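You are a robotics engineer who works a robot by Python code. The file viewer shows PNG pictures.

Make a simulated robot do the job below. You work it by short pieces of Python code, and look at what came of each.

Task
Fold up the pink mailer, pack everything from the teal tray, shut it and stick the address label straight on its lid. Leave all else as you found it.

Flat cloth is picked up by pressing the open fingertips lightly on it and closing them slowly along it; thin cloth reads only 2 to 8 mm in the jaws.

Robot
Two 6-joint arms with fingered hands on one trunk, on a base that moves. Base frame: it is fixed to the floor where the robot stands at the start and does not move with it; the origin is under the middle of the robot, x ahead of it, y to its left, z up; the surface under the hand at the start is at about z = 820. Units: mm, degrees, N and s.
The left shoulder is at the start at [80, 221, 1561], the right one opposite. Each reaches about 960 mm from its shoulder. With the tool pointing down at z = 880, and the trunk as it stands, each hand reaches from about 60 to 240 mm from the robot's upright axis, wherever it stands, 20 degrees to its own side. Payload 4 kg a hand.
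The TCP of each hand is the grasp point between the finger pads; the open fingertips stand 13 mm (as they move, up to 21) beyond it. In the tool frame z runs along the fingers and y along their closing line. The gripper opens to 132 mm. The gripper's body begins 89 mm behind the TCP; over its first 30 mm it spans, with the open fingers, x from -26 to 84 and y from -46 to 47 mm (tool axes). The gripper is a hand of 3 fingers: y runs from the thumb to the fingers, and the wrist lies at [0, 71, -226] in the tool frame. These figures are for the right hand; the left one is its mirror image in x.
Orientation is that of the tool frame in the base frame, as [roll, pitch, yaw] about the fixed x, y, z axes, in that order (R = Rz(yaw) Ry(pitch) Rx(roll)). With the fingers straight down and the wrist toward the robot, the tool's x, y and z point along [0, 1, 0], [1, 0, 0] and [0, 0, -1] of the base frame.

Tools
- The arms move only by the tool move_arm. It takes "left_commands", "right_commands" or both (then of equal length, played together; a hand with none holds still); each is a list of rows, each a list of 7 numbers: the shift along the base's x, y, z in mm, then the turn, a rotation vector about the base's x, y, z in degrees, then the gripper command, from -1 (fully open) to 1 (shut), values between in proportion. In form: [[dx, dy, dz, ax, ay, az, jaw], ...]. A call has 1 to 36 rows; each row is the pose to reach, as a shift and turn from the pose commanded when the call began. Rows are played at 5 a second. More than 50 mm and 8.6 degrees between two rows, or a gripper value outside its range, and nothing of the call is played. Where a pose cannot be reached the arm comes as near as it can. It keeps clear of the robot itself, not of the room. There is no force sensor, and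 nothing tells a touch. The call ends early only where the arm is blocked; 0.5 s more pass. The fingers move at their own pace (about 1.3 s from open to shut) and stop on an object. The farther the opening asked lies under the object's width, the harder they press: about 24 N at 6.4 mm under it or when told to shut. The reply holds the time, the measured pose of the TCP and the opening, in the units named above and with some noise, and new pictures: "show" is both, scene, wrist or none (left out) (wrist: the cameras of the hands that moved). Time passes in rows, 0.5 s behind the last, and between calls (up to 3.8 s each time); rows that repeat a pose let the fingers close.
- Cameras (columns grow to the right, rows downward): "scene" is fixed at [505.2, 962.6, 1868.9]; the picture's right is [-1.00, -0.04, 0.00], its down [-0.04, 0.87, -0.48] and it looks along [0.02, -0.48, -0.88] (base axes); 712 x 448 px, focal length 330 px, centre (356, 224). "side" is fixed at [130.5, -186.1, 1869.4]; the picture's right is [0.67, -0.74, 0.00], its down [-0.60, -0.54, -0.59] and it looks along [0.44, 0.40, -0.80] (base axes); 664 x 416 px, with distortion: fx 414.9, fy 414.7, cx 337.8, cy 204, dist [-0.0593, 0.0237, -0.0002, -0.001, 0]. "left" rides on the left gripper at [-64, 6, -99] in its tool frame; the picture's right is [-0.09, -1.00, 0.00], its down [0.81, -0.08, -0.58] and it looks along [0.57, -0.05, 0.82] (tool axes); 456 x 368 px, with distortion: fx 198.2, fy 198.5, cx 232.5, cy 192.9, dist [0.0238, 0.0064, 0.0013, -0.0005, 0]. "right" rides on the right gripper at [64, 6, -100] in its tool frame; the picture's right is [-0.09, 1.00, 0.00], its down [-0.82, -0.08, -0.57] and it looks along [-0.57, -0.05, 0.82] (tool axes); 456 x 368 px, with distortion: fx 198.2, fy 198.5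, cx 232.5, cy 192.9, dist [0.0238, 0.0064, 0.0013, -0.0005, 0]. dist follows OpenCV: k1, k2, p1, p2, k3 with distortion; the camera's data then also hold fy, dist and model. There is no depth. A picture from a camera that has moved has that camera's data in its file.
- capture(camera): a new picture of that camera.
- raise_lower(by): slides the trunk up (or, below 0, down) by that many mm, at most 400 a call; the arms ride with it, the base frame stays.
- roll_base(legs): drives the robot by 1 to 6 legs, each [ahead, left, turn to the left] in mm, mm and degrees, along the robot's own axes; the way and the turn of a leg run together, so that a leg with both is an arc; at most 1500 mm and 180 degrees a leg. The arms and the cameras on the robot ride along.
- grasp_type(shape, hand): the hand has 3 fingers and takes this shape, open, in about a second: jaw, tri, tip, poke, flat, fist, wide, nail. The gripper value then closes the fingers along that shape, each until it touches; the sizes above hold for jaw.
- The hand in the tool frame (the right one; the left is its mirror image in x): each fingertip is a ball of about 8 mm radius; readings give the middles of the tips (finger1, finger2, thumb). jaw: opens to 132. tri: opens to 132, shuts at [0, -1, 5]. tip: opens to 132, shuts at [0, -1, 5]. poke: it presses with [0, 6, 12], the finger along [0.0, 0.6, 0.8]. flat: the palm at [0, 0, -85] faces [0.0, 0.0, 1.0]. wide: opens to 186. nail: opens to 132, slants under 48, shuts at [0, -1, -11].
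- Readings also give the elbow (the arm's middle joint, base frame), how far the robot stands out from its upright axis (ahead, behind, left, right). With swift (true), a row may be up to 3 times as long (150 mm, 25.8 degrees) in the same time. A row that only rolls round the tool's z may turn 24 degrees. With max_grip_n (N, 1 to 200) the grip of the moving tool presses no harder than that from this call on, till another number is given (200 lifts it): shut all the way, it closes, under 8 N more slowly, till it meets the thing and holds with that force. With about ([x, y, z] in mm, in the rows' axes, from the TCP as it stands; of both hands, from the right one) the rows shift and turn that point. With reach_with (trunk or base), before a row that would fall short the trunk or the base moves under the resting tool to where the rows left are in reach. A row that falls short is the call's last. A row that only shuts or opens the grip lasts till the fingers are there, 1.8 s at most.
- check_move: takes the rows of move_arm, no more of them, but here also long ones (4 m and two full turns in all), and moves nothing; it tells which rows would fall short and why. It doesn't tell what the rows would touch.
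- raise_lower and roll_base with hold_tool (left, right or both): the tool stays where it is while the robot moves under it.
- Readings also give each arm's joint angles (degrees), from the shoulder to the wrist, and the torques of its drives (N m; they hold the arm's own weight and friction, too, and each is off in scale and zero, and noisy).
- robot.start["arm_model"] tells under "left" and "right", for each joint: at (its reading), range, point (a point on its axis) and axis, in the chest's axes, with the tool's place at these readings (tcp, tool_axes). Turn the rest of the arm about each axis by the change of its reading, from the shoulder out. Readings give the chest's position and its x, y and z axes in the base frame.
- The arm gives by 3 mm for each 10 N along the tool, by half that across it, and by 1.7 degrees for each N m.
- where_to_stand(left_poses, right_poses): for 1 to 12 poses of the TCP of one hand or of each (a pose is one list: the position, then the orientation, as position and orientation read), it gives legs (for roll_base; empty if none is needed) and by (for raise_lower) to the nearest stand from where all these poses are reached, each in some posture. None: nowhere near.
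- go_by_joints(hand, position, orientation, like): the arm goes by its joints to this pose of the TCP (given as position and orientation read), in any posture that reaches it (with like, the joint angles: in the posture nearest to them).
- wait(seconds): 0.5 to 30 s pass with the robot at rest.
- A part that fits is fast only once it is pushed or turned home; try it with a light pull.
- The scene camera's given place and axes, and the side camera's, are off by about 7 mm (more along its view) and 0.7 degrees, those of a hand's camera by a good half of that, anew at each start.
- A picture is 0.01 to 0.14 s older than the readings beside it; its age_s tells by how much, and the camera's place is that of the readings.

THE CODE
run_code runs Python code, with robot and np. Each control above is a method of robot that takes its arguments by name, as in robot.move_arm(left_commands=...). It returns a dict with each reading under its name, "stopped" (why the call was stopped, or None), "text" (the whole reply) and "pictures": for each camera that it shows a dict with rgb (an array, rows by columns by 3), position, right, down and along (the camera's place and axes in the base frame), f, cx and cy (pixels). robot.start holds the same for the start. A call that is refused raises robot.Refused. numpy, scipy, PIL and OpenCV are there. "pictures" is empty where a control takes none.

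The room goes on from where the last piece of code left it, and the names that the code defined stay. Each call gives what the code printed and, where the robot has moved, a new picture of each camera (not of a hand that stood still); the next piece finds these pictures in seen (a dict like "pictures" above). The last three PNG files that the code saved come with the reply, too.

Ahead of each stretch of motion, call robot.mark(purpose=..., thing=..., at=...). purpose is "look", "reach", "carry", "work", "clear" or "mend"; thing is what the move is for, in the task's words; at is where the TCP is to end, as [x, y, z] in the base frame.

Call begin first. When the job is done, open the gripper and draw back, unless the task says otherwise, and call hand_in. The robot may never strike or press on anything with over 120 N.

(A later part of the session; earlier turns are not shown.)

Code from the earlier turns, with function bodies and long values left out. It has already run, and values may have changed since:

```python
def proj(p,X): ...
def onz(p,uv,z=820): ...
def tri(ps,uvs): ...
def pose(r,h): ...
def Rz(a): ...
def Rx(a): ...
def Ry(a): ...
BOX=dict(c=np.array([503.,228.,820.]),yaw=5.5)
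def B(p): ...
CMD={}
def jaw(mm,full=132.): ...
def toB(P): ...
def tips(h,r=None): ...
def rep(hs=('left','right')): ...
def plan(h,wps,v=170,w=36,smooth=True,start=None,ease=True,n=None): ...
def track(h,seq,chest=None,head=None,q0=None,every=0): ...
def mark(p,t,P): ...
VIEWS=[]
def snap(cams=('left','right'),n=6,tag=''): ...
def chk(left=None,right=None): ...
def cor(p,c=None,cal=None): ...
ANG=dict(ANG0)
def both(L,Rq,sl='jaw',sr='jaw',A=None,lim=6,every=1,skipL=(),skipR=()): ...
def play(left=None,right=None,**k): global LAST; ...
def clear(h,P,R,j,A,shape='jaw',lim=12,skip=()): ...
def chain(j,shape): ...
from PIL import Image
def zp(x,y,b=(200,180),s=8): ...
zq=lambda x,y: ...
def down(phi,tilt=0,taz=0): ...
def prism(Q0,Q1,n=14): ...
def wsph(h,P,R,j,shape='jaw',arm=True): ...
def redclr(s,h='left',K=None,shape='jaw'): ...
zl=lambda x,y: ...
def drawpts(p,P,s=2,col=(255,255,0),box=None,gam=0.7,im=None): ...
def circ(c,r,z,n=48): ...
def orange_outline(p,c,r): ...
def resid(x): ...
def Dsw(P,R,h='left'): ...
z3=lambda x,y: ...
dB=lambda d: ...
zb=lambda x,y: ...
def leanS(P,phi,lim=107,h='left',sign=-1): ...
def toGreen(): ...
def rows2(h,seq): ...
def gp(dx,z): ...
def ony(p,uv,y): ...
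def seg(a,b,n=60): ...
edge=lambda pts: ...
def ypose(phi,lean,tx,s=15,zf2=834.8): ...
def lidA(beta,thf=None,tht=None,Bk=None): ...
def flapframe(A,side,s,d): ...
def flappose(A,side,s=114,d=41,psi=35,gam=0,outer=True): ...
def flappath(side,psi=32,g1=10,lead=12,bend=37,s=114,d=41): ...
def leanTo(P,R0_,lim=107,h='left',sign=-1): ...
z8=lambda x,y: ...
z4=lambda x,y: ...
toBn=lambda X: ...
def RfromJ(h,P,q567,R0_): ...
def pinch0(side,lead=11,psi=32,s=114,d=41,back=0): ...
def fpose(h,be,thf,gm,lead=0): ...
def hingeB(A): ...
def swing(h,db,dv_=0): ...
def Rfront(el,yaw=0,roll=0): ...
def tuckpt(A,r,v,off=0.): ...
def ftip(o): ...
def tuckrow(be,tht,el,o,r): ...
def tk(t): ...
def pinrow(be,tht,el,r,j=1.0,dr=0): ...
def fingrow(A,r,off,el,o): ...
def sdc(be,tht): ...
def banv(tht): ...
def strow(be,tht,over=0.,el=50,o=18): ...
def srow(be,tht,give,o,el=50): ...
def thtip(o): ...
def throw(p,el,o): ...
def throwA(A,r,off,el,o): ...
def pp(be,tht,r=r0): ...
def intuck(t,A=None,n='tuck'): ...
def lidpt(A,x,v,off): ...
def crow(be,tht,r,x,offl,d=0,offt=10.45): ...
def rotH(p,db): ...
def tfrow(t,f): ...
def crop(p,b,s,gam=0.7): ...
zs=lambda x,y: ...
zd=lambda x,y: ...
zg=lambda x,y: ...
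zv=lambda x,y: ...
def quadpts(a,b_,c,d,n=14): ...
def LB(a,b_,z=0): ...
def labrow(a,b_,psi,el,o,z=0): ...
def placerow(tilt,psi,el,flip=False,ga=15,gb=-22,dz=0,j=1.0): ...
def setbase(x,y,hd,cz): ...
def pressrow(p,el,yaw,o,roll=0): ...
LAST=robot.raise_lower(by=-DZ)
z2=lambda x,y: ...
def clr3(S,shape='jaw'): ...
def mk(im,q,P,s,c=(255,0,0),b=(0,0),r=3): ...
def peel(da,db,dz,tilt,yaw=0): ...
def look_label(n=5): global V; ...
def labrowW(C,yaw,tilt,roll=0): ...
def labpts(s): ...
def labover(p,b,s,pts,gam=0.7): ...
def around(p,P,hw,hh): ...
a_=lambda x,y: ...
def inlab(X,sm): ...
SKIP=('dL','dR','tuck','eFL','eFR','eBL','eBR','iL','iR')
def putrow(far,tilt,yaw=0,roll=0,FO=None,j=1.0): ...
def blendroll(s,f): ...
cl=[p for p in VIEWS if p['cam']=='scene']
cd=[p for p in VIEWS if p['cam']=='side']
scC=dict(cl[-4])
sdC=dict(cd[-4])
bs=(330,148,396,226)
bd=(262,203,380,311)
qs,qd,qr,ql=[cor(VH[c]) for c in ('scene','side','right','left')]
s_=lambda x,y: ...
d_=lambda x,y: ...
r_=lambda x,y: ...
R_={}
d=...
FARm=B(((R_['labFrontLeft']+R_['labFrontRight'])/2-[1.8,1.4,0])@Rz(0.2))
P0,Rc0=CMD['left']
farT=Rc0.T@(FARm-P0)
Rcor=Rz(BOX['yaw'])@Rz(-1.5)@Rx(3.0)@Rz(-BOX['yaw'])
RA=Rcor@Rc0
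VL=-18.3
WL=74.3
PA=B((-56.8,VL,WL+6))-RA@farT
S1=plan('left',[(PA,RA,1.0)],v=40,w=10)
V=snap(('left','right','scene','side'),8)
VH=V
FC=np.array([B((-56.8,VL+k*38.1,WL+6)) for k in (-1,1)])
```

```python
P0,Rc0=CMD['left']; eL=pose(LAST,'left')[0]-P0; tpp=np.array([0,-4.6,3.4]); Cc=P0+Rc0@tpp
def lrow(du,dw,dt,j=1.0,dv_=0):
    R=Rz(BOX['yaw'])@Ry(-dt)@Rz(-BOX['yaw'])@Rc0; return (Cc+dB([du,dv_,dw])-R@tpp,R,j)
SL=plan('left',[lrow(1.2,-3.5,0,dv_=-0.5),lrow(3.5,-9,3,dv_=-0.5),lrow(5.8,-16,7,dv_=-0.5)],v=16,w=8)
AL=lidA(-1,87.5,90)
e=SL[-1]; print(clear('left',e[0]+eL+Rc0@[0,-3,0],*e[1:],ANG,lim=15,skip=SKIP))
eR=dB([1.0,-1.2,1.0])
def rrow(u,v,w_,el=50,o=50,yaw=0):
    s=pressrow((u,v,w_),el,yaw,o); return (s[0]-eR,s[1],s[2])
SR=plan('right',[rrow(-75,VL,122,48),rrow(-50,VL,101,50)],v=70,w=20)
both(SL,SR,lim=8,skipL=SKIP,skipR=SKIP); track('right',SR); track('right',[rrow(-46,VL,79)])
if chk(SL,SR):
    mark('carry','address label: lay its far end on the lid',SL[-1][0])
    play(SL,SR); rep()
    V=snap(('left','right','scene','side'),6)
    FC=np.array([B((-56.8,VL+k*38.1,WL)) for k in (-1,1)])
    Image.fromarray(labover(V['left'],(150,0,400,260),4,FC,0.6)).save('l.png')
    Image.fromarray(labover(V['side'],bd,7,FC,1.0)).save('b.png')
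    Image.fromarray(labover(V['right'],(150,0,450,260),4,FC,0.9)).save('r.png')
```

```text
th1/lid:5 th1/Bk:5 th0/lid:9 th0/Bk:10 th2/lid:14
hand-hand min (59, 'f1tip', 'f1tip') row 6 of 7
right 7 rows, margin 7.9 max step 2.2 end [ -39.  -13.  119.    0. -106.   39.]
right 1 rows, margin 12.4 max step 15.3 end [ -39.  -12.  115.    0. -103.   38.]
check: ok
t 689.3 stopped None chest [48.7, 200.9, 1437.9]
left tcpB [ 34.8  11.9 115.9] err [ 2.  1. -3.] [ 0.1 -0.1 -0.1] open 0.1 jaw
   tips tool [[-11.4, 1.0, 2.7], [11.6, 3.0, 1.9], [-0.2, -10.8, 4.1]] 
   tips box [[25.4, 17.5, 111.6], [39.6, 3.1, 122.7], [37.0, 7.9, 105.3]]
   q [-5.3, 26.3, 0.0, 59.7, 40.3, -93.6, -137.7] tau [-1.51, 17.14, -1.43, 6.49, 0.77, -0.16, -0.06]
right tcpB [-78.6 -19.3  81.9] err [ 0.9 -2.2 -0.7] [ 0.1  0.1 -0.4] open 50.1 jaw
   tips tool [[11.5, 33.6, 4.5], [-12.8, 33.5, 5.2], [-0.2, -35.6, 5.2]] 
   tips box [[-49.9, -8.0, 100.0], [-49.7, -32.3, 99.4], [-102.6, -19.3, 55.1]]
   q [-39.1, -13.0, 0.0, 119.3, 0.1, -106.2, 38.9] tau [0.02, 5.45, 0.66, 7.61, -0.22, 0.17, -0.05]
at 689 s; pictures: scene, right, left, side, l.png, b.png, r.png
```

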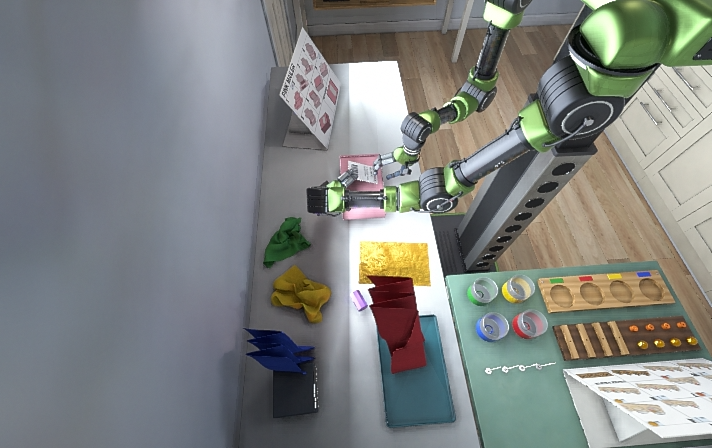

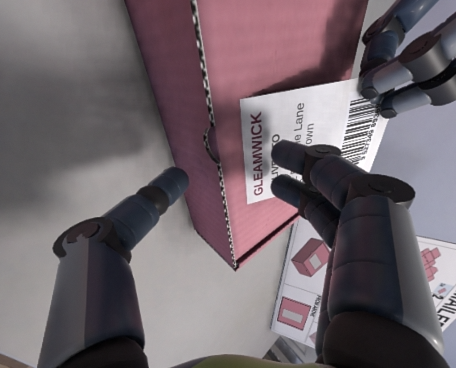

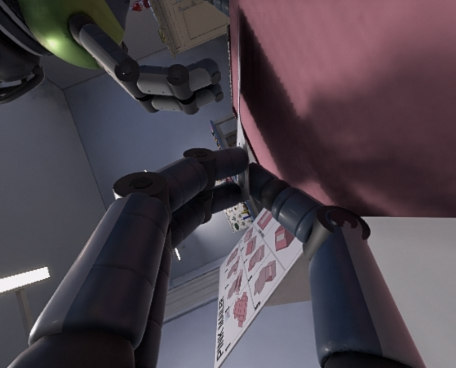

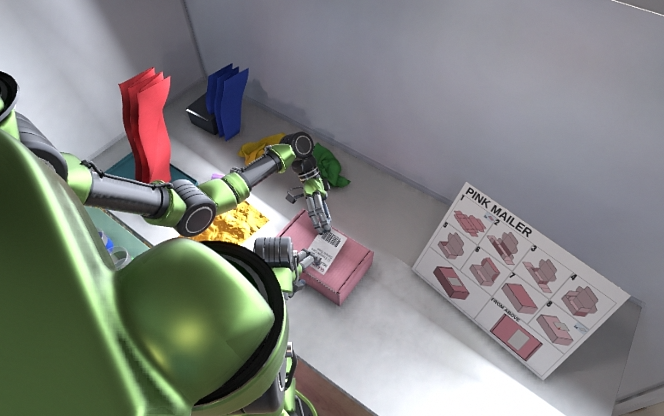

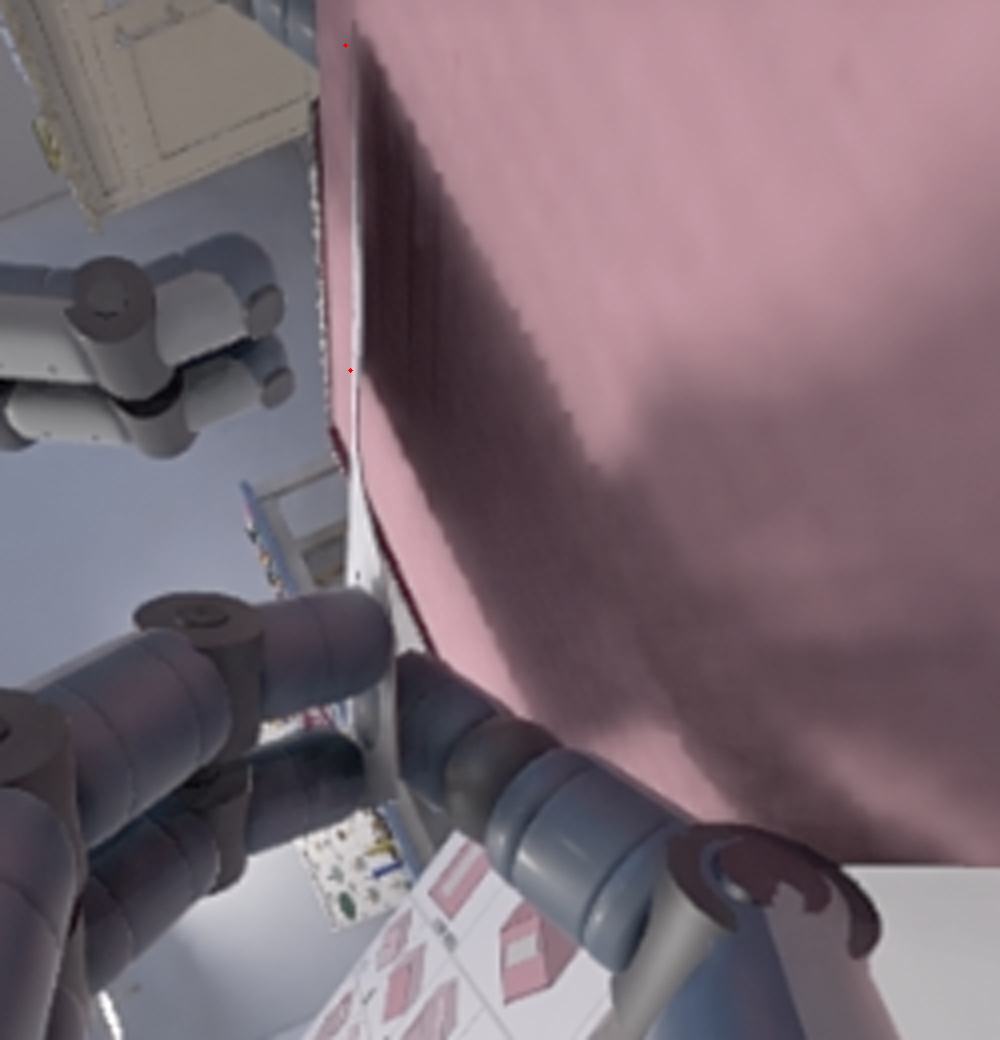

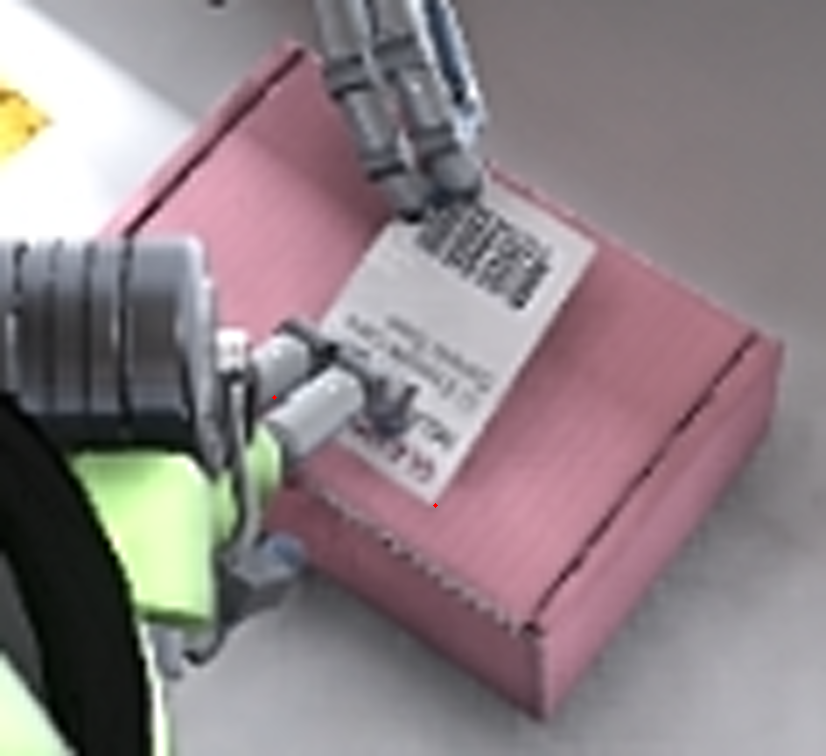

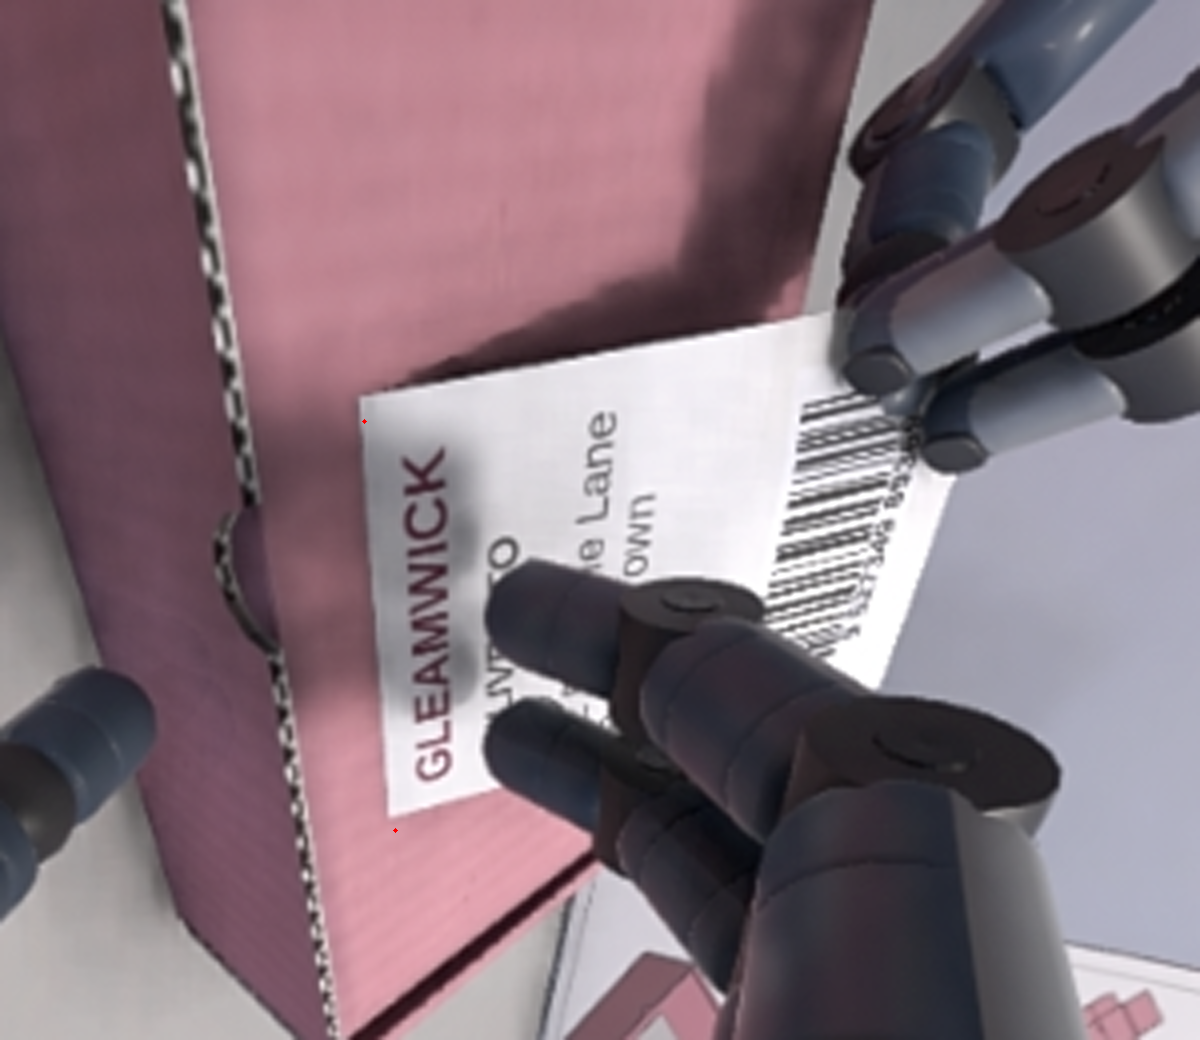

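```python
qr=cor(V['right']); r4=lambda x,y: zp(x,y,(150,0),4)
for wz in (72.5,74.3):
    E=[toB(x) for x in onz(qr,[r4(360,397),r4(388,817)],822+wz)]; d=E[0]-E[1]; print(wz,np.round(E,1).tolist(),'len %.1f'%np.linalg.norm(d),'yaw %.2f'%np.degrees(np.arctan2(-d[0],d[1])))
E=[toB(x) for x in onz(qr,[r4(176,25),r4(330,1030)],822+74.5)]; d=E[0]-E[1]; print('front wall',np.round(E,1).tolist(),'yaw %.2f'%np.degrees(np.arctan2(-d[0],d[1])))
E=[toB(x) for x in onz(qr,[r4(873,5),r4(804,305)],822+76)]; d=E[0]-E[1]; print('hinge',np.round(E,1).tolist(),'yaw %.2f'%np.degrees(np.arctan2(-d[0],d[1])))
print('notch',[np.round(toB(x),1) for x in onz(qr,[r4(250,503),r4(274,650)],822+74.5)])
qd=cor(V['side']); print('corner',toB(tri([qr,qd],[r4(388,817),d_(433,505)])[0]))
```

```text
72.5 [[-55.6, 22.6, 72.5], [-56.7, -54.1, 72.5]] len 76.7 yaw -0.87
74.3 [[-57.1, 23.0, 74.3], [-58.3, -52.2, 74.3]] len 75.2 yaw -0.87
front wall [[-77.6, 60.4, 74.5], [-79.7, -97.9, 74.5]] yaw -0.75
hinge [[71.7, 61.6, 76.0], [71.8, 15.3, 76.0]] yaw 0.14
notch [array([-78.2,  14.2,  74.5]), array([-78.3,  -7.7,  74.5])]
corner [-56.16 -55.    71.61]
at 689 s; pictures: none, as the robot has not moved
```

```python
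SR=plan('right',[rrow(-47.5,VL+3,86,50),rrow(-47,VL+3,79,50)+(14,)],v=35,w=20)
mark('work','address label: press its end onto the lid',SR[-1][0])
play(None,SR); rep()
V=snap(('left','right','side'),5)
Image.fromarray(crop(V['left'],(150,0,400,260),4,0.6)).save('l.png')
Image.fromarray(crop(V['right'],(150,0,450,280),4,0.9)).save('r.png')
```

```text
t 691.0 stopped None chest [47.8, 200.3, 1436.4]
left tcpB [ 34.2  11.3 114.1] err [ 1.4  0.5 -4.8] [ 0.1 -0.1 -0.1] open 0.1 jaw
   tips tool [[-11.4, 1.0, 2.7], [11.6, 3.0, 1.9], [-0.2, -10.8, 4.1]] 
   tips box [[24.8, 17.0, 109.8], [39.0, 2.5, 120.9], [36.5, 7.4, 103.5]]
   q [-5.3, 26.3, 0.0, 59.6, 40.3, -93.5, -137.7] tau [-1.24, 18.58, -1.41, 7.24, 0.97, -0.01, 0.04]
right tcpB [-74.  -16.5  61.3] err [ 2.5 -2.4  0.7] [ 0.1 -0.2 -0.3] open 51.3 jaw
   tips tool [[11.8, 34.2, 5.4], [-11.9, 35.0, 4.6], [-0.2, -35.6, 5.2]] 
   tips box [[-44.3, -4.8, 79.3], [-44.4, -28.6, 80.4], [-97.8, -16.5, 34.3]]
   q [-39.1, -13.0, 0.0, 115.8, -0.1, -102.4, 38.8] tau [-0.26, 3.74, 0.47, 5.72, -0.07, -0.4, 0.04]
at 691 s; pictures: scene, right, side, l.png, r.png
```

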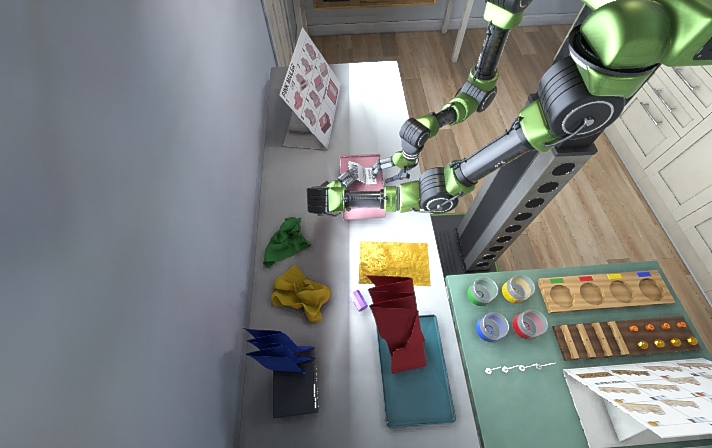

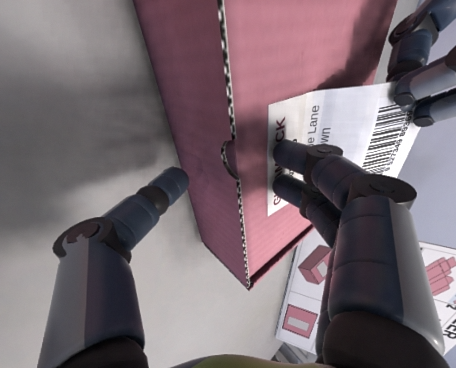

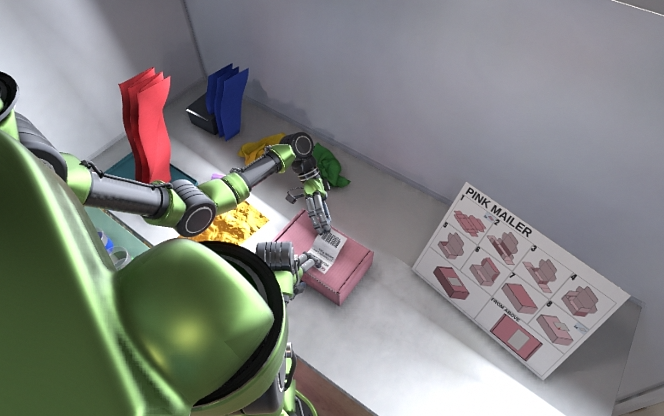

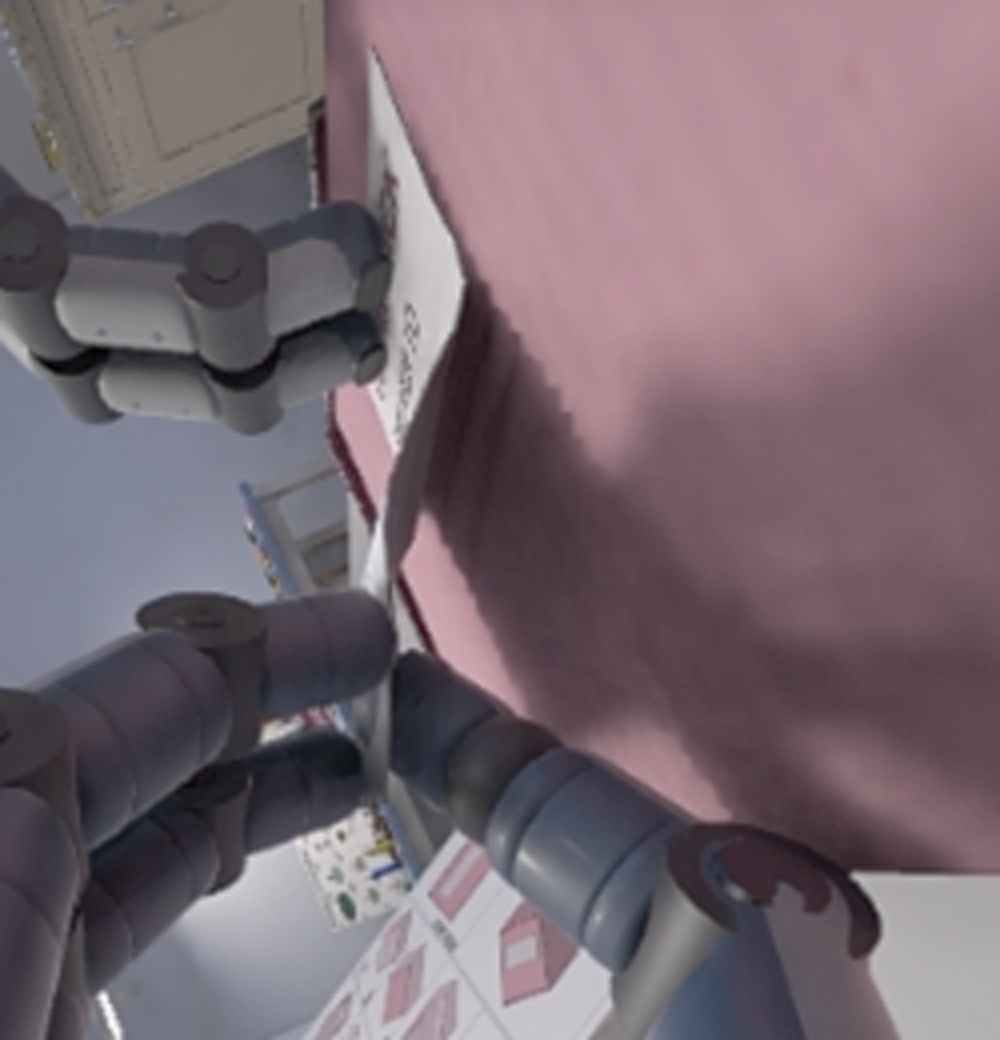

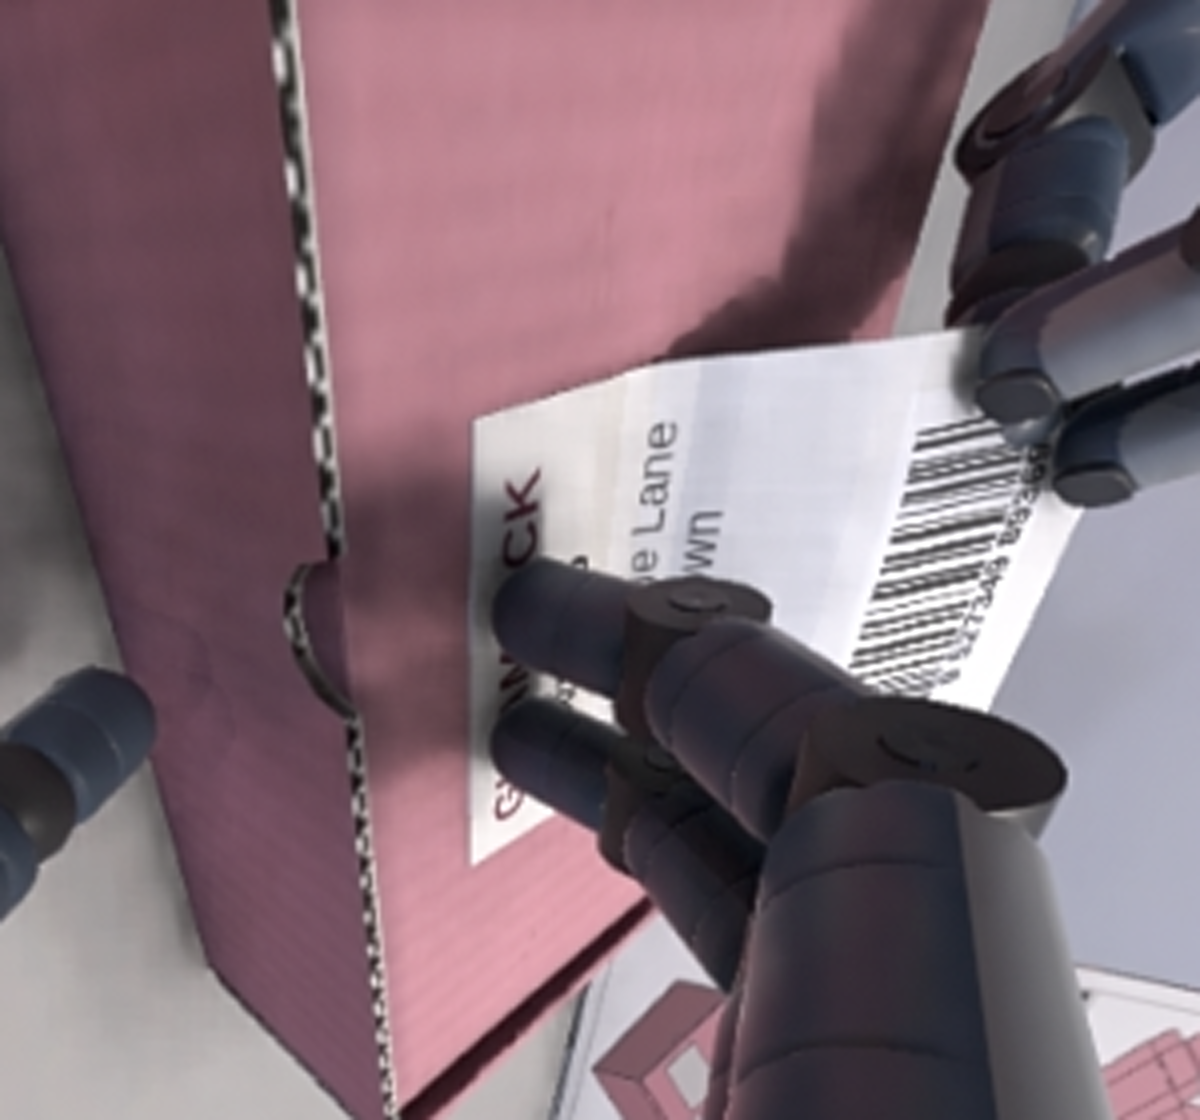

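```python
qr=cor(V['right'])
E=[toB(x) for x in onz(qr,[r4(473,419),r4(471,865)],822+71.8)]; d=E[0]-E[1]; print(np.round(E,1).tolist(),'len %.1f'%np.linalg.norm(d),'yaw %.2f'%np.degrees(np.arctan2(-d[0],d[1])))
E=[toB(x) for x in onz(qr,[r4(281,25),r4(388,1100)],822+74.5)]; d=E[0]-E[1]; print('front wall',np.round(E,1).tolist(),'yaw %.2f'%np.degrees(np.arctan2(-d[0],d[1])))
P0,Rc0=CMD['left']; zt=Rc0[:,2]; print(toB(P0),Rz(-BOX['yaw'])@zt)
S1=[(P0+[0,0,2.5],Rc0,jaw(12))]
S1+=plan('left',[(P0-zt*16+[0,0,3],Rc0,jaw(14),50),(P0-zt*40+[0,0,4],Rc0,jaw(18),70),(P0-zt*85+[0,0,25],Rc0,jaw(36))],v=120,start=S1[0])
both(S1,None,lim=10,skipL=SKIP,skipR=('lid',)+SKIP); track('left',S1)
if chk(S1):
    mark('clear','address label: let go of it',S1[-1][0])
    play(S1); rep()
    V=snap(('left','right','side'),5)
    Image.fromarray(crop(V['left'],(150,0,456,300),3,0.6)).save('l.png')
    Image.fromarray(crop(V['right'],(150,0,450,280),4,0.9)).save('r.png')
    Image.fromarray(crop(V['side'],bd,7,1.0)).save('b.png')
```

```text
[[-50.7, 21.9, 71.8], [-51.0, -55.5, 71.8]] len 77.4 yaw -0.18
front wall [[-77.9, 58.0, 74.5], [-78.5, -97.4, 74.5]] yaw -0.21
[ 32.77  10.83 118.88] [-0.62 -0.75 -0.24]
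hand-hand min (62, 'f1tip', 'f12') row 0 of 8
left 8 rows, margin 16.1 max step 2.1 end [   1.   36.   51.   39.  -99. -142.]
check: ok
t 693.3 stopped None chest [48.5, 200.7, 1436.9]
left tcpB [ 87.9  74.  160.4] err [ 2.3 -0.2 -3.8] [ 0.1 -0.1 -0.1] open 40.8 jaw
   tips tool [[-11.9, 25.5, 4.4], [12.4, 26.5, 4.6], [0.5, -30.6, 3.5]] 
   tips box [[66.0, 81.0, 177.2], [80.9, 64.9, 187.7], [100.0, 68.2, 132.7]]
   q [1.3, 35.4, 0.0, 52.1, 39.5, -99.0, -141.8] tau [-1.57, 19.59, -1.44, 6.55, 0.72, -0.2, -0.1]
right tcpB [-75.6 -16.4  60.4] err [ 0.9 -2.3 -0.2] [ 0.1  0.  -0.3] open 49.1 jaw
   tips tool [[11.2, 33.0, 4.1], [-11.6, 33.5, 5.4], [-0.2, -35.6, 5.2]] 
   tips box [[-47.6, -5.4, 78.5], [-46.5, -28.2, 77.8], [-99.5, -16.4, 33.5]]
   q [-39.0, -13.0, 0.0, 115.7, 0.0, -102.5, 38.7] tau [-0.51, 5.4, 0.5, 7.18, -0.12, -0.16, 0.05]
at 694 s; pictures: scene, left, side, l.png, r.png, b.png
```

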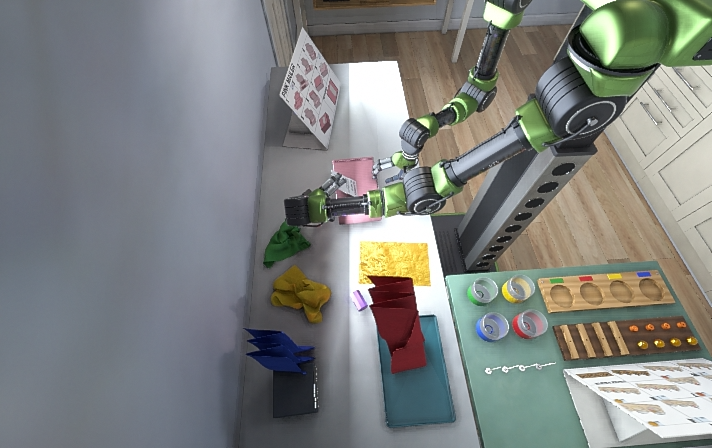

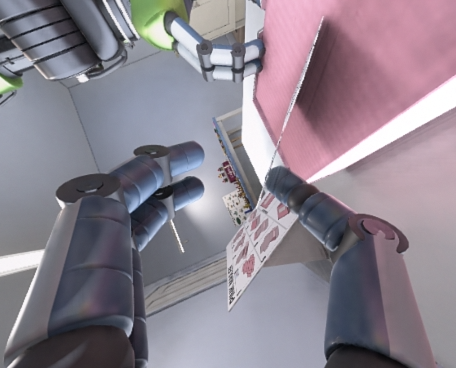

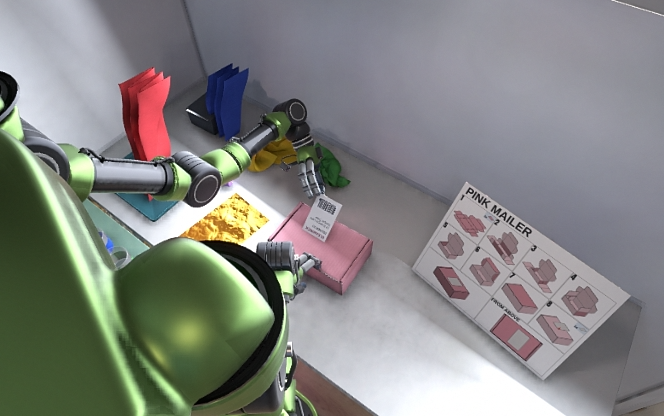

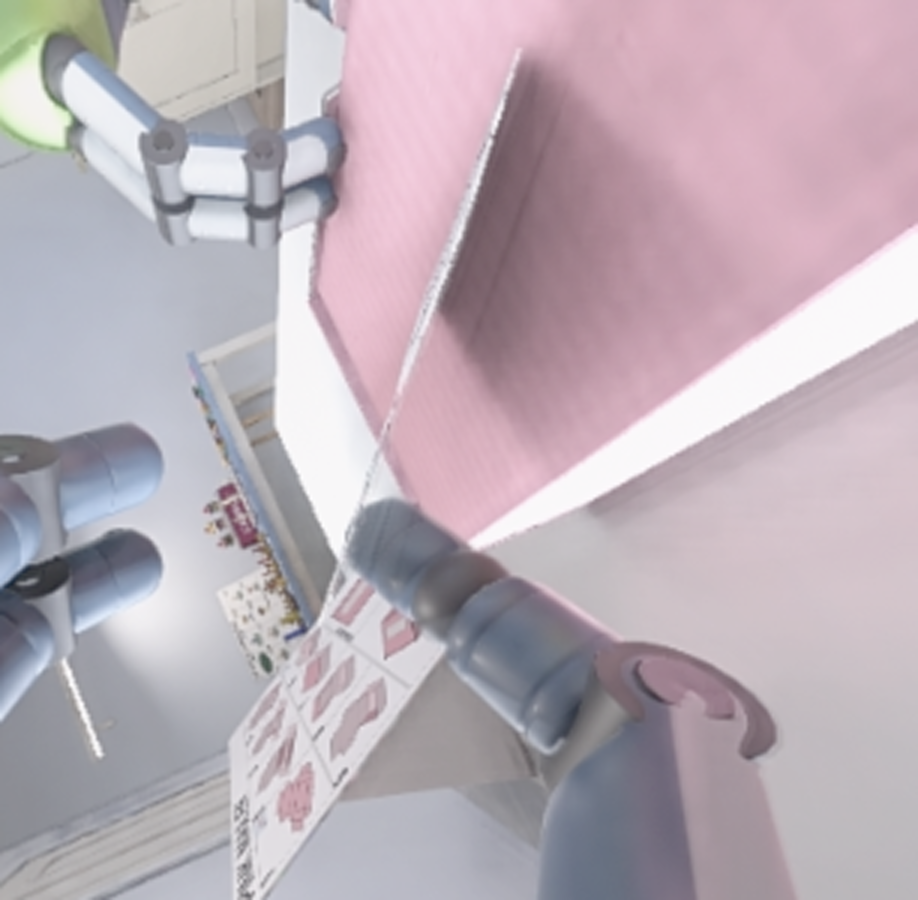

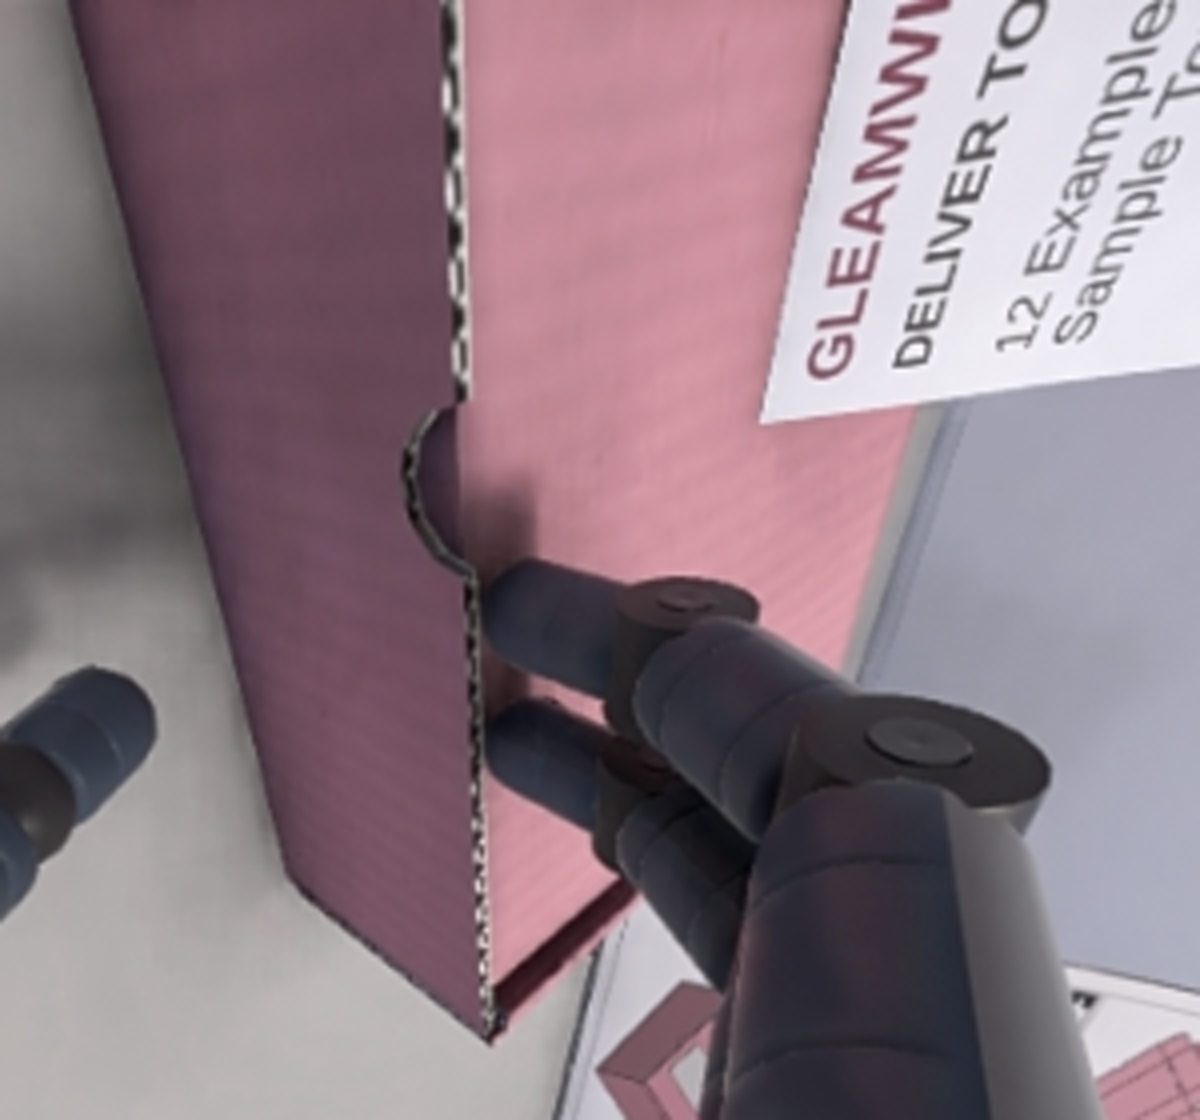

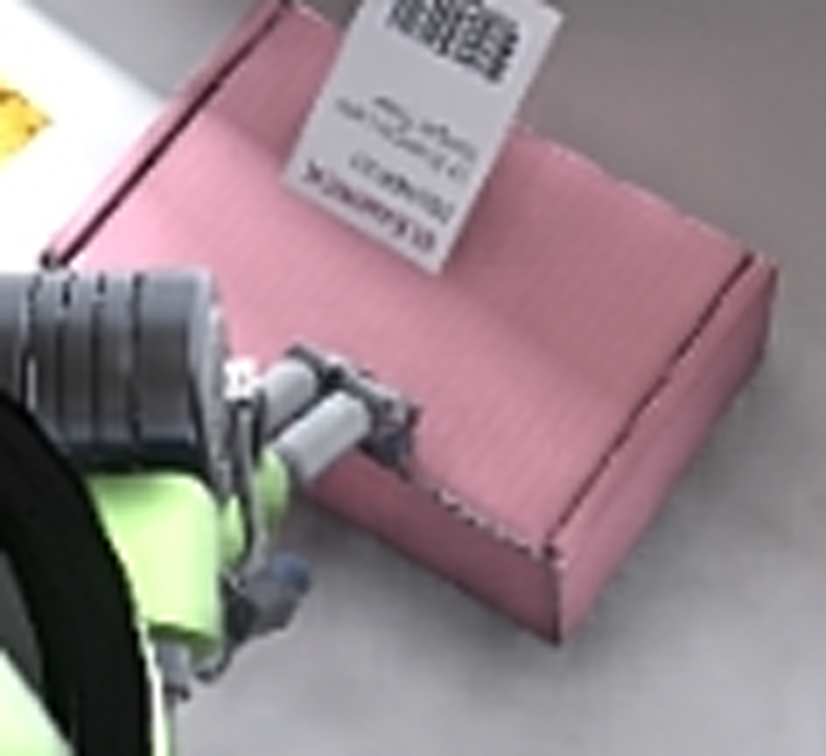

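```python
V=snap(('left','right','side','scene'),10); VM=V
r=robot.capture(camera='left')
Image.fromarray(crop(V['left'],(225,120,325,230),10,0.9)).save('l.png')
Pt=tips('left')[2]
Image.fromarray(np.hstack([crop(V['side'],around(V['side'],Pt-[20,20,20],32,36),12,0.9),crop(V['scene'],around(V['scene'],Pt-[20,20,20],32,36),12,0.9)])).save('b.png')
Image.fromarray(crop(V['right'],(0,0,456,368),2,0.9)).save('r.png')
ql=cor(V['left']); print((proj(ql,Pt[None])[0]+0.5-[225,120])*10, np.linalg.norm(Pt-ql['position']))
```

```text
[588.5  638.14] 124.32343170684744
at 694 s; pictures: l.png, b.png, r.png
```

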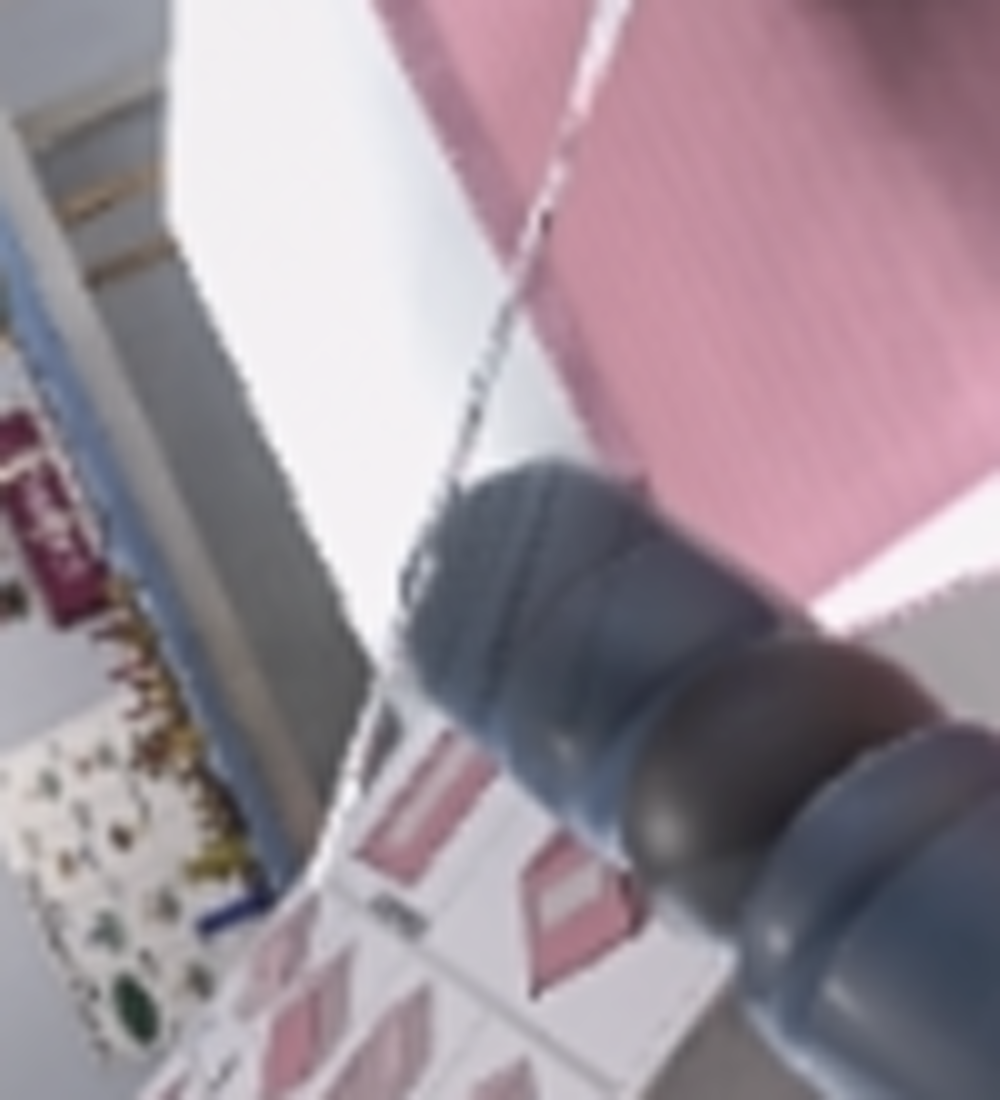

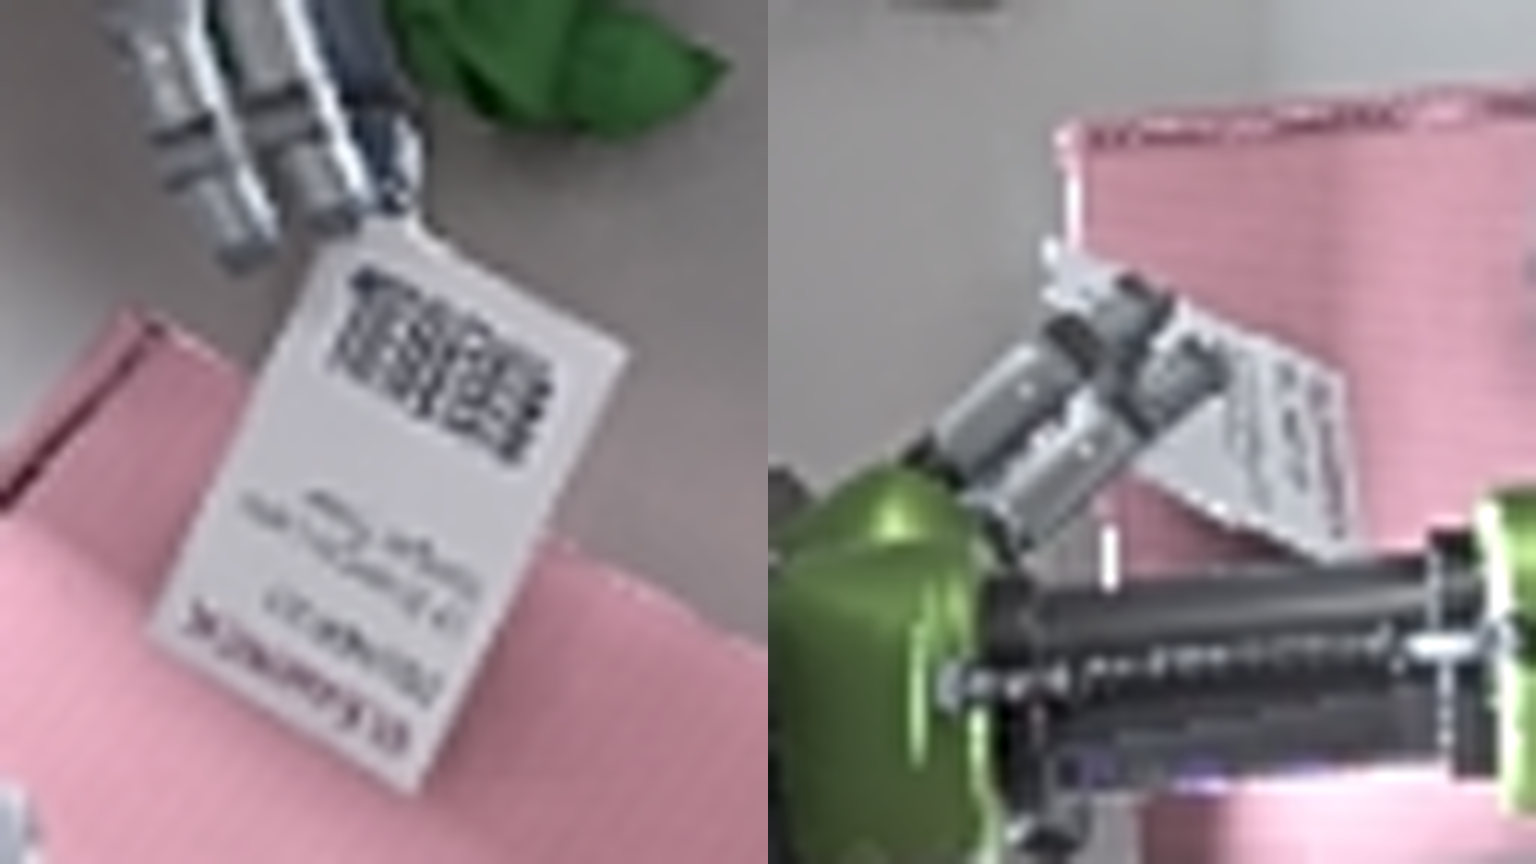

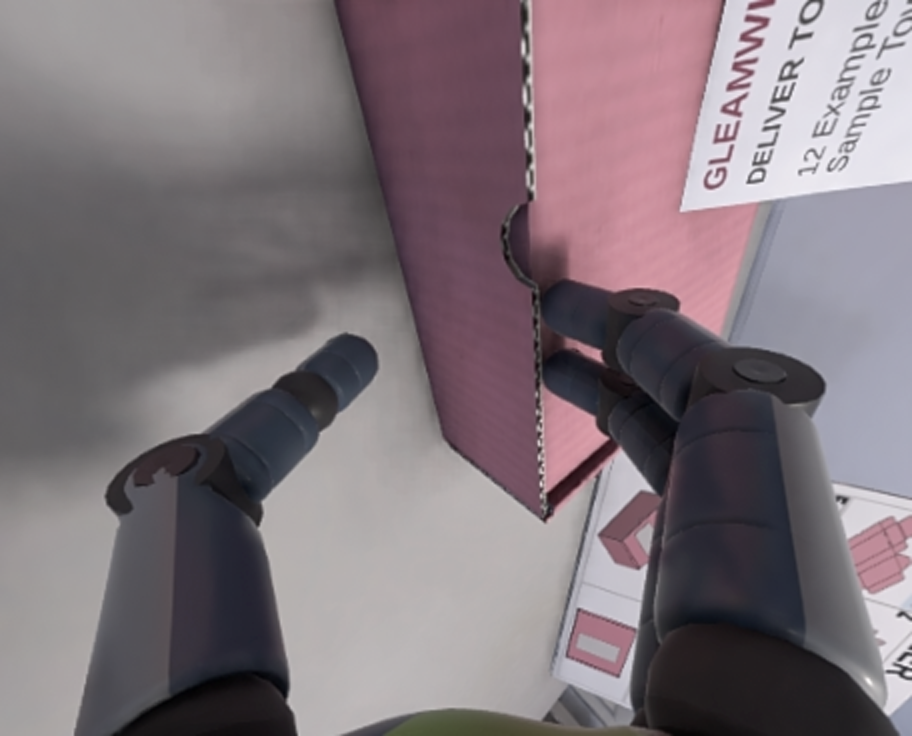

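```python
qs,qd,qr,ql=[cor(VM[c]) for c in ('scene','side','right','left')]
b1,b2=around(VM['side'],Pt-[20,20,20],32,36),around(VM['scene'],Pt-[20,20,20],32,36)
D_=lambda x,y: zp(x,y,b1[:2],12); S_=lambda x,y: zp(x-768,y,b2[:2],12); l3=lambda x,y: zp(x,y,(150,0),3); l10=lambda x,y: zp(x,y,(225,120),10)
W_={}
for n,(ps,uv) in dict(
  frontRight=([qs,qd,qr],[S_(1343,375),D_(413,797),r4(761,424)]),
  frontLeft=([qd,ql],[D_(146,636),l3(520,48)]),
  backRight=([qs,qd],[S_(1045,235),D_(630,352)]),
  boxFR=([qd,qr],[d_(552,550),r4(492,1030)]),
  boxBR=([qs,qd],[S_(1068,128),d_(772,262)])).items():
    X,e=tri(ps,uv); W_[n]=X; print(n,np.round(toB(X),1),np.round(np.ravel(e),1))
E=[toB(x) for x in onz(qr,[r4(450,10),r4(487,1020)],822+74.5)]; d=E[0]-E[1]; print('front wall',np.round(E,1).tolist(),'yaw %.2f'%np.degrees(np.arctan2(-d[0],d[1])))
print('notch',[np.round(toB(x),1) for x in onz(qr,[r4(460,400),r4(468,572)],822+74.5)])
print('lid in side',[np.round(toB(x),1) for x in onz(qd,[d_(540,545),d_(752,254),d_(296,8),d_(62,262)],822+73.5)])
for o in (0,12,20,40,60,80,100,132):
    F,T=chain(jaw(o),'jaw'); d=T[3]-T[2]; print(o,np.round(T,1).tolist(),'distal angle',round(np.degrees(np.arctan2(d[0],d[1])),1))
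```

```text
frontRight [22.4  3.1 73.6] [-0.1 -0.2 -0.1 -0.2 -1.  -0.1]
frontLeft [20.  79.3 73.1] [-0.2  0.  -0.   1.4]
backRight [107.8   4.5 148.4] [ 0.1  0.1  0.1 -0.1]
boxFR [ -48.4 -102.9   75.7] [-0.2  0.6  1.6 -0.8]
boxBR [103.8 -98.9  73.5] [-0.1 -0.  -0.1  0.1]
front wall [[-58.6, 56.4, 74.5], [-50.7, -99.6, 74.5]] yaw 2.90
notch [array([-57.4,  23.5,  74.5]), array([-56. ,   1.8,  74.5])]
lid in side [array([-46.9, -97. ,  73.5]), array([102.5, -90.7,  73.5]), array([ 90.6, 127.7,  73.5]), array([-59. , 124.1,  73.5])]
0 [[-33.0, -92.0], [-34.0, -46.0], [-18.0, -17.0], [-9.0, 4.0]] distal angle 23.2
12 [[-33.0, -92.0], [-37.9, -46.5], [-23.7, -17.2], [-15.0, 4.0]] distal angle 22.4
20 [[-33.0, -92.0], [-40.4, -46.9], [-27.5, -17.3], [-19.0, 4.0]] distal angle 21.7
40 [[-33.0, -92.0], [-46.2, -47.8], [-36.7, -17.6], [-29.0, 4.0]] distal angle 19.6
60 [[-33.0, -92.0], [-50.8, -48.7], [-45.3, -17.9], [-39.0, 4.0]] distal angle 16.1
80 [[-33.0, -92.0], [-54.2, -49.6], [-53.3, -18.2], [-49.0, 4.0]] distal angle 11.0
100 [[-33.0, -92.0], [-56.3, -50.5], [-60.7, -18.5], [-59.0, 4.0]] distal angle 4.3
132 [[-33.0, -92.0], [-58.0, -52.0], [-71.6, -19.0], [-75.0, 4.0]] distal angle -8.4
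at 694 s; pictures: none, as the robot has not moved
```

```python
old=np.array([toB(x) for x in onz(qd,[d_(527,622),d_(755,330),d_(305,48),d_(58,307)],822+73.5)]); new=np.array([toB(x) for x in onz(qd,[d_(545,545),d_(752,254),d_(298,5),d_(58,258)],822+73.5)])
print(old.mean(0),new.mean(0))
Image.fromarray(np.hstack([crop(sdC,(262,195,380,311),7,1.0),crop(VM['side'],(262,195,380,311),7,1.0)])).save('b.png')
Image.fromarray(np.hstack([crop(scC,(325,148,396,232),10,1.2),crop(VM['scene'],(325,148,396,232),10,1.2)])).save('a.png')
```

```text
[ 0.56  0.56 73.5 ] [22.6  16.35 73.5 ]
at 694 s; pictures: b.png, a.png
```

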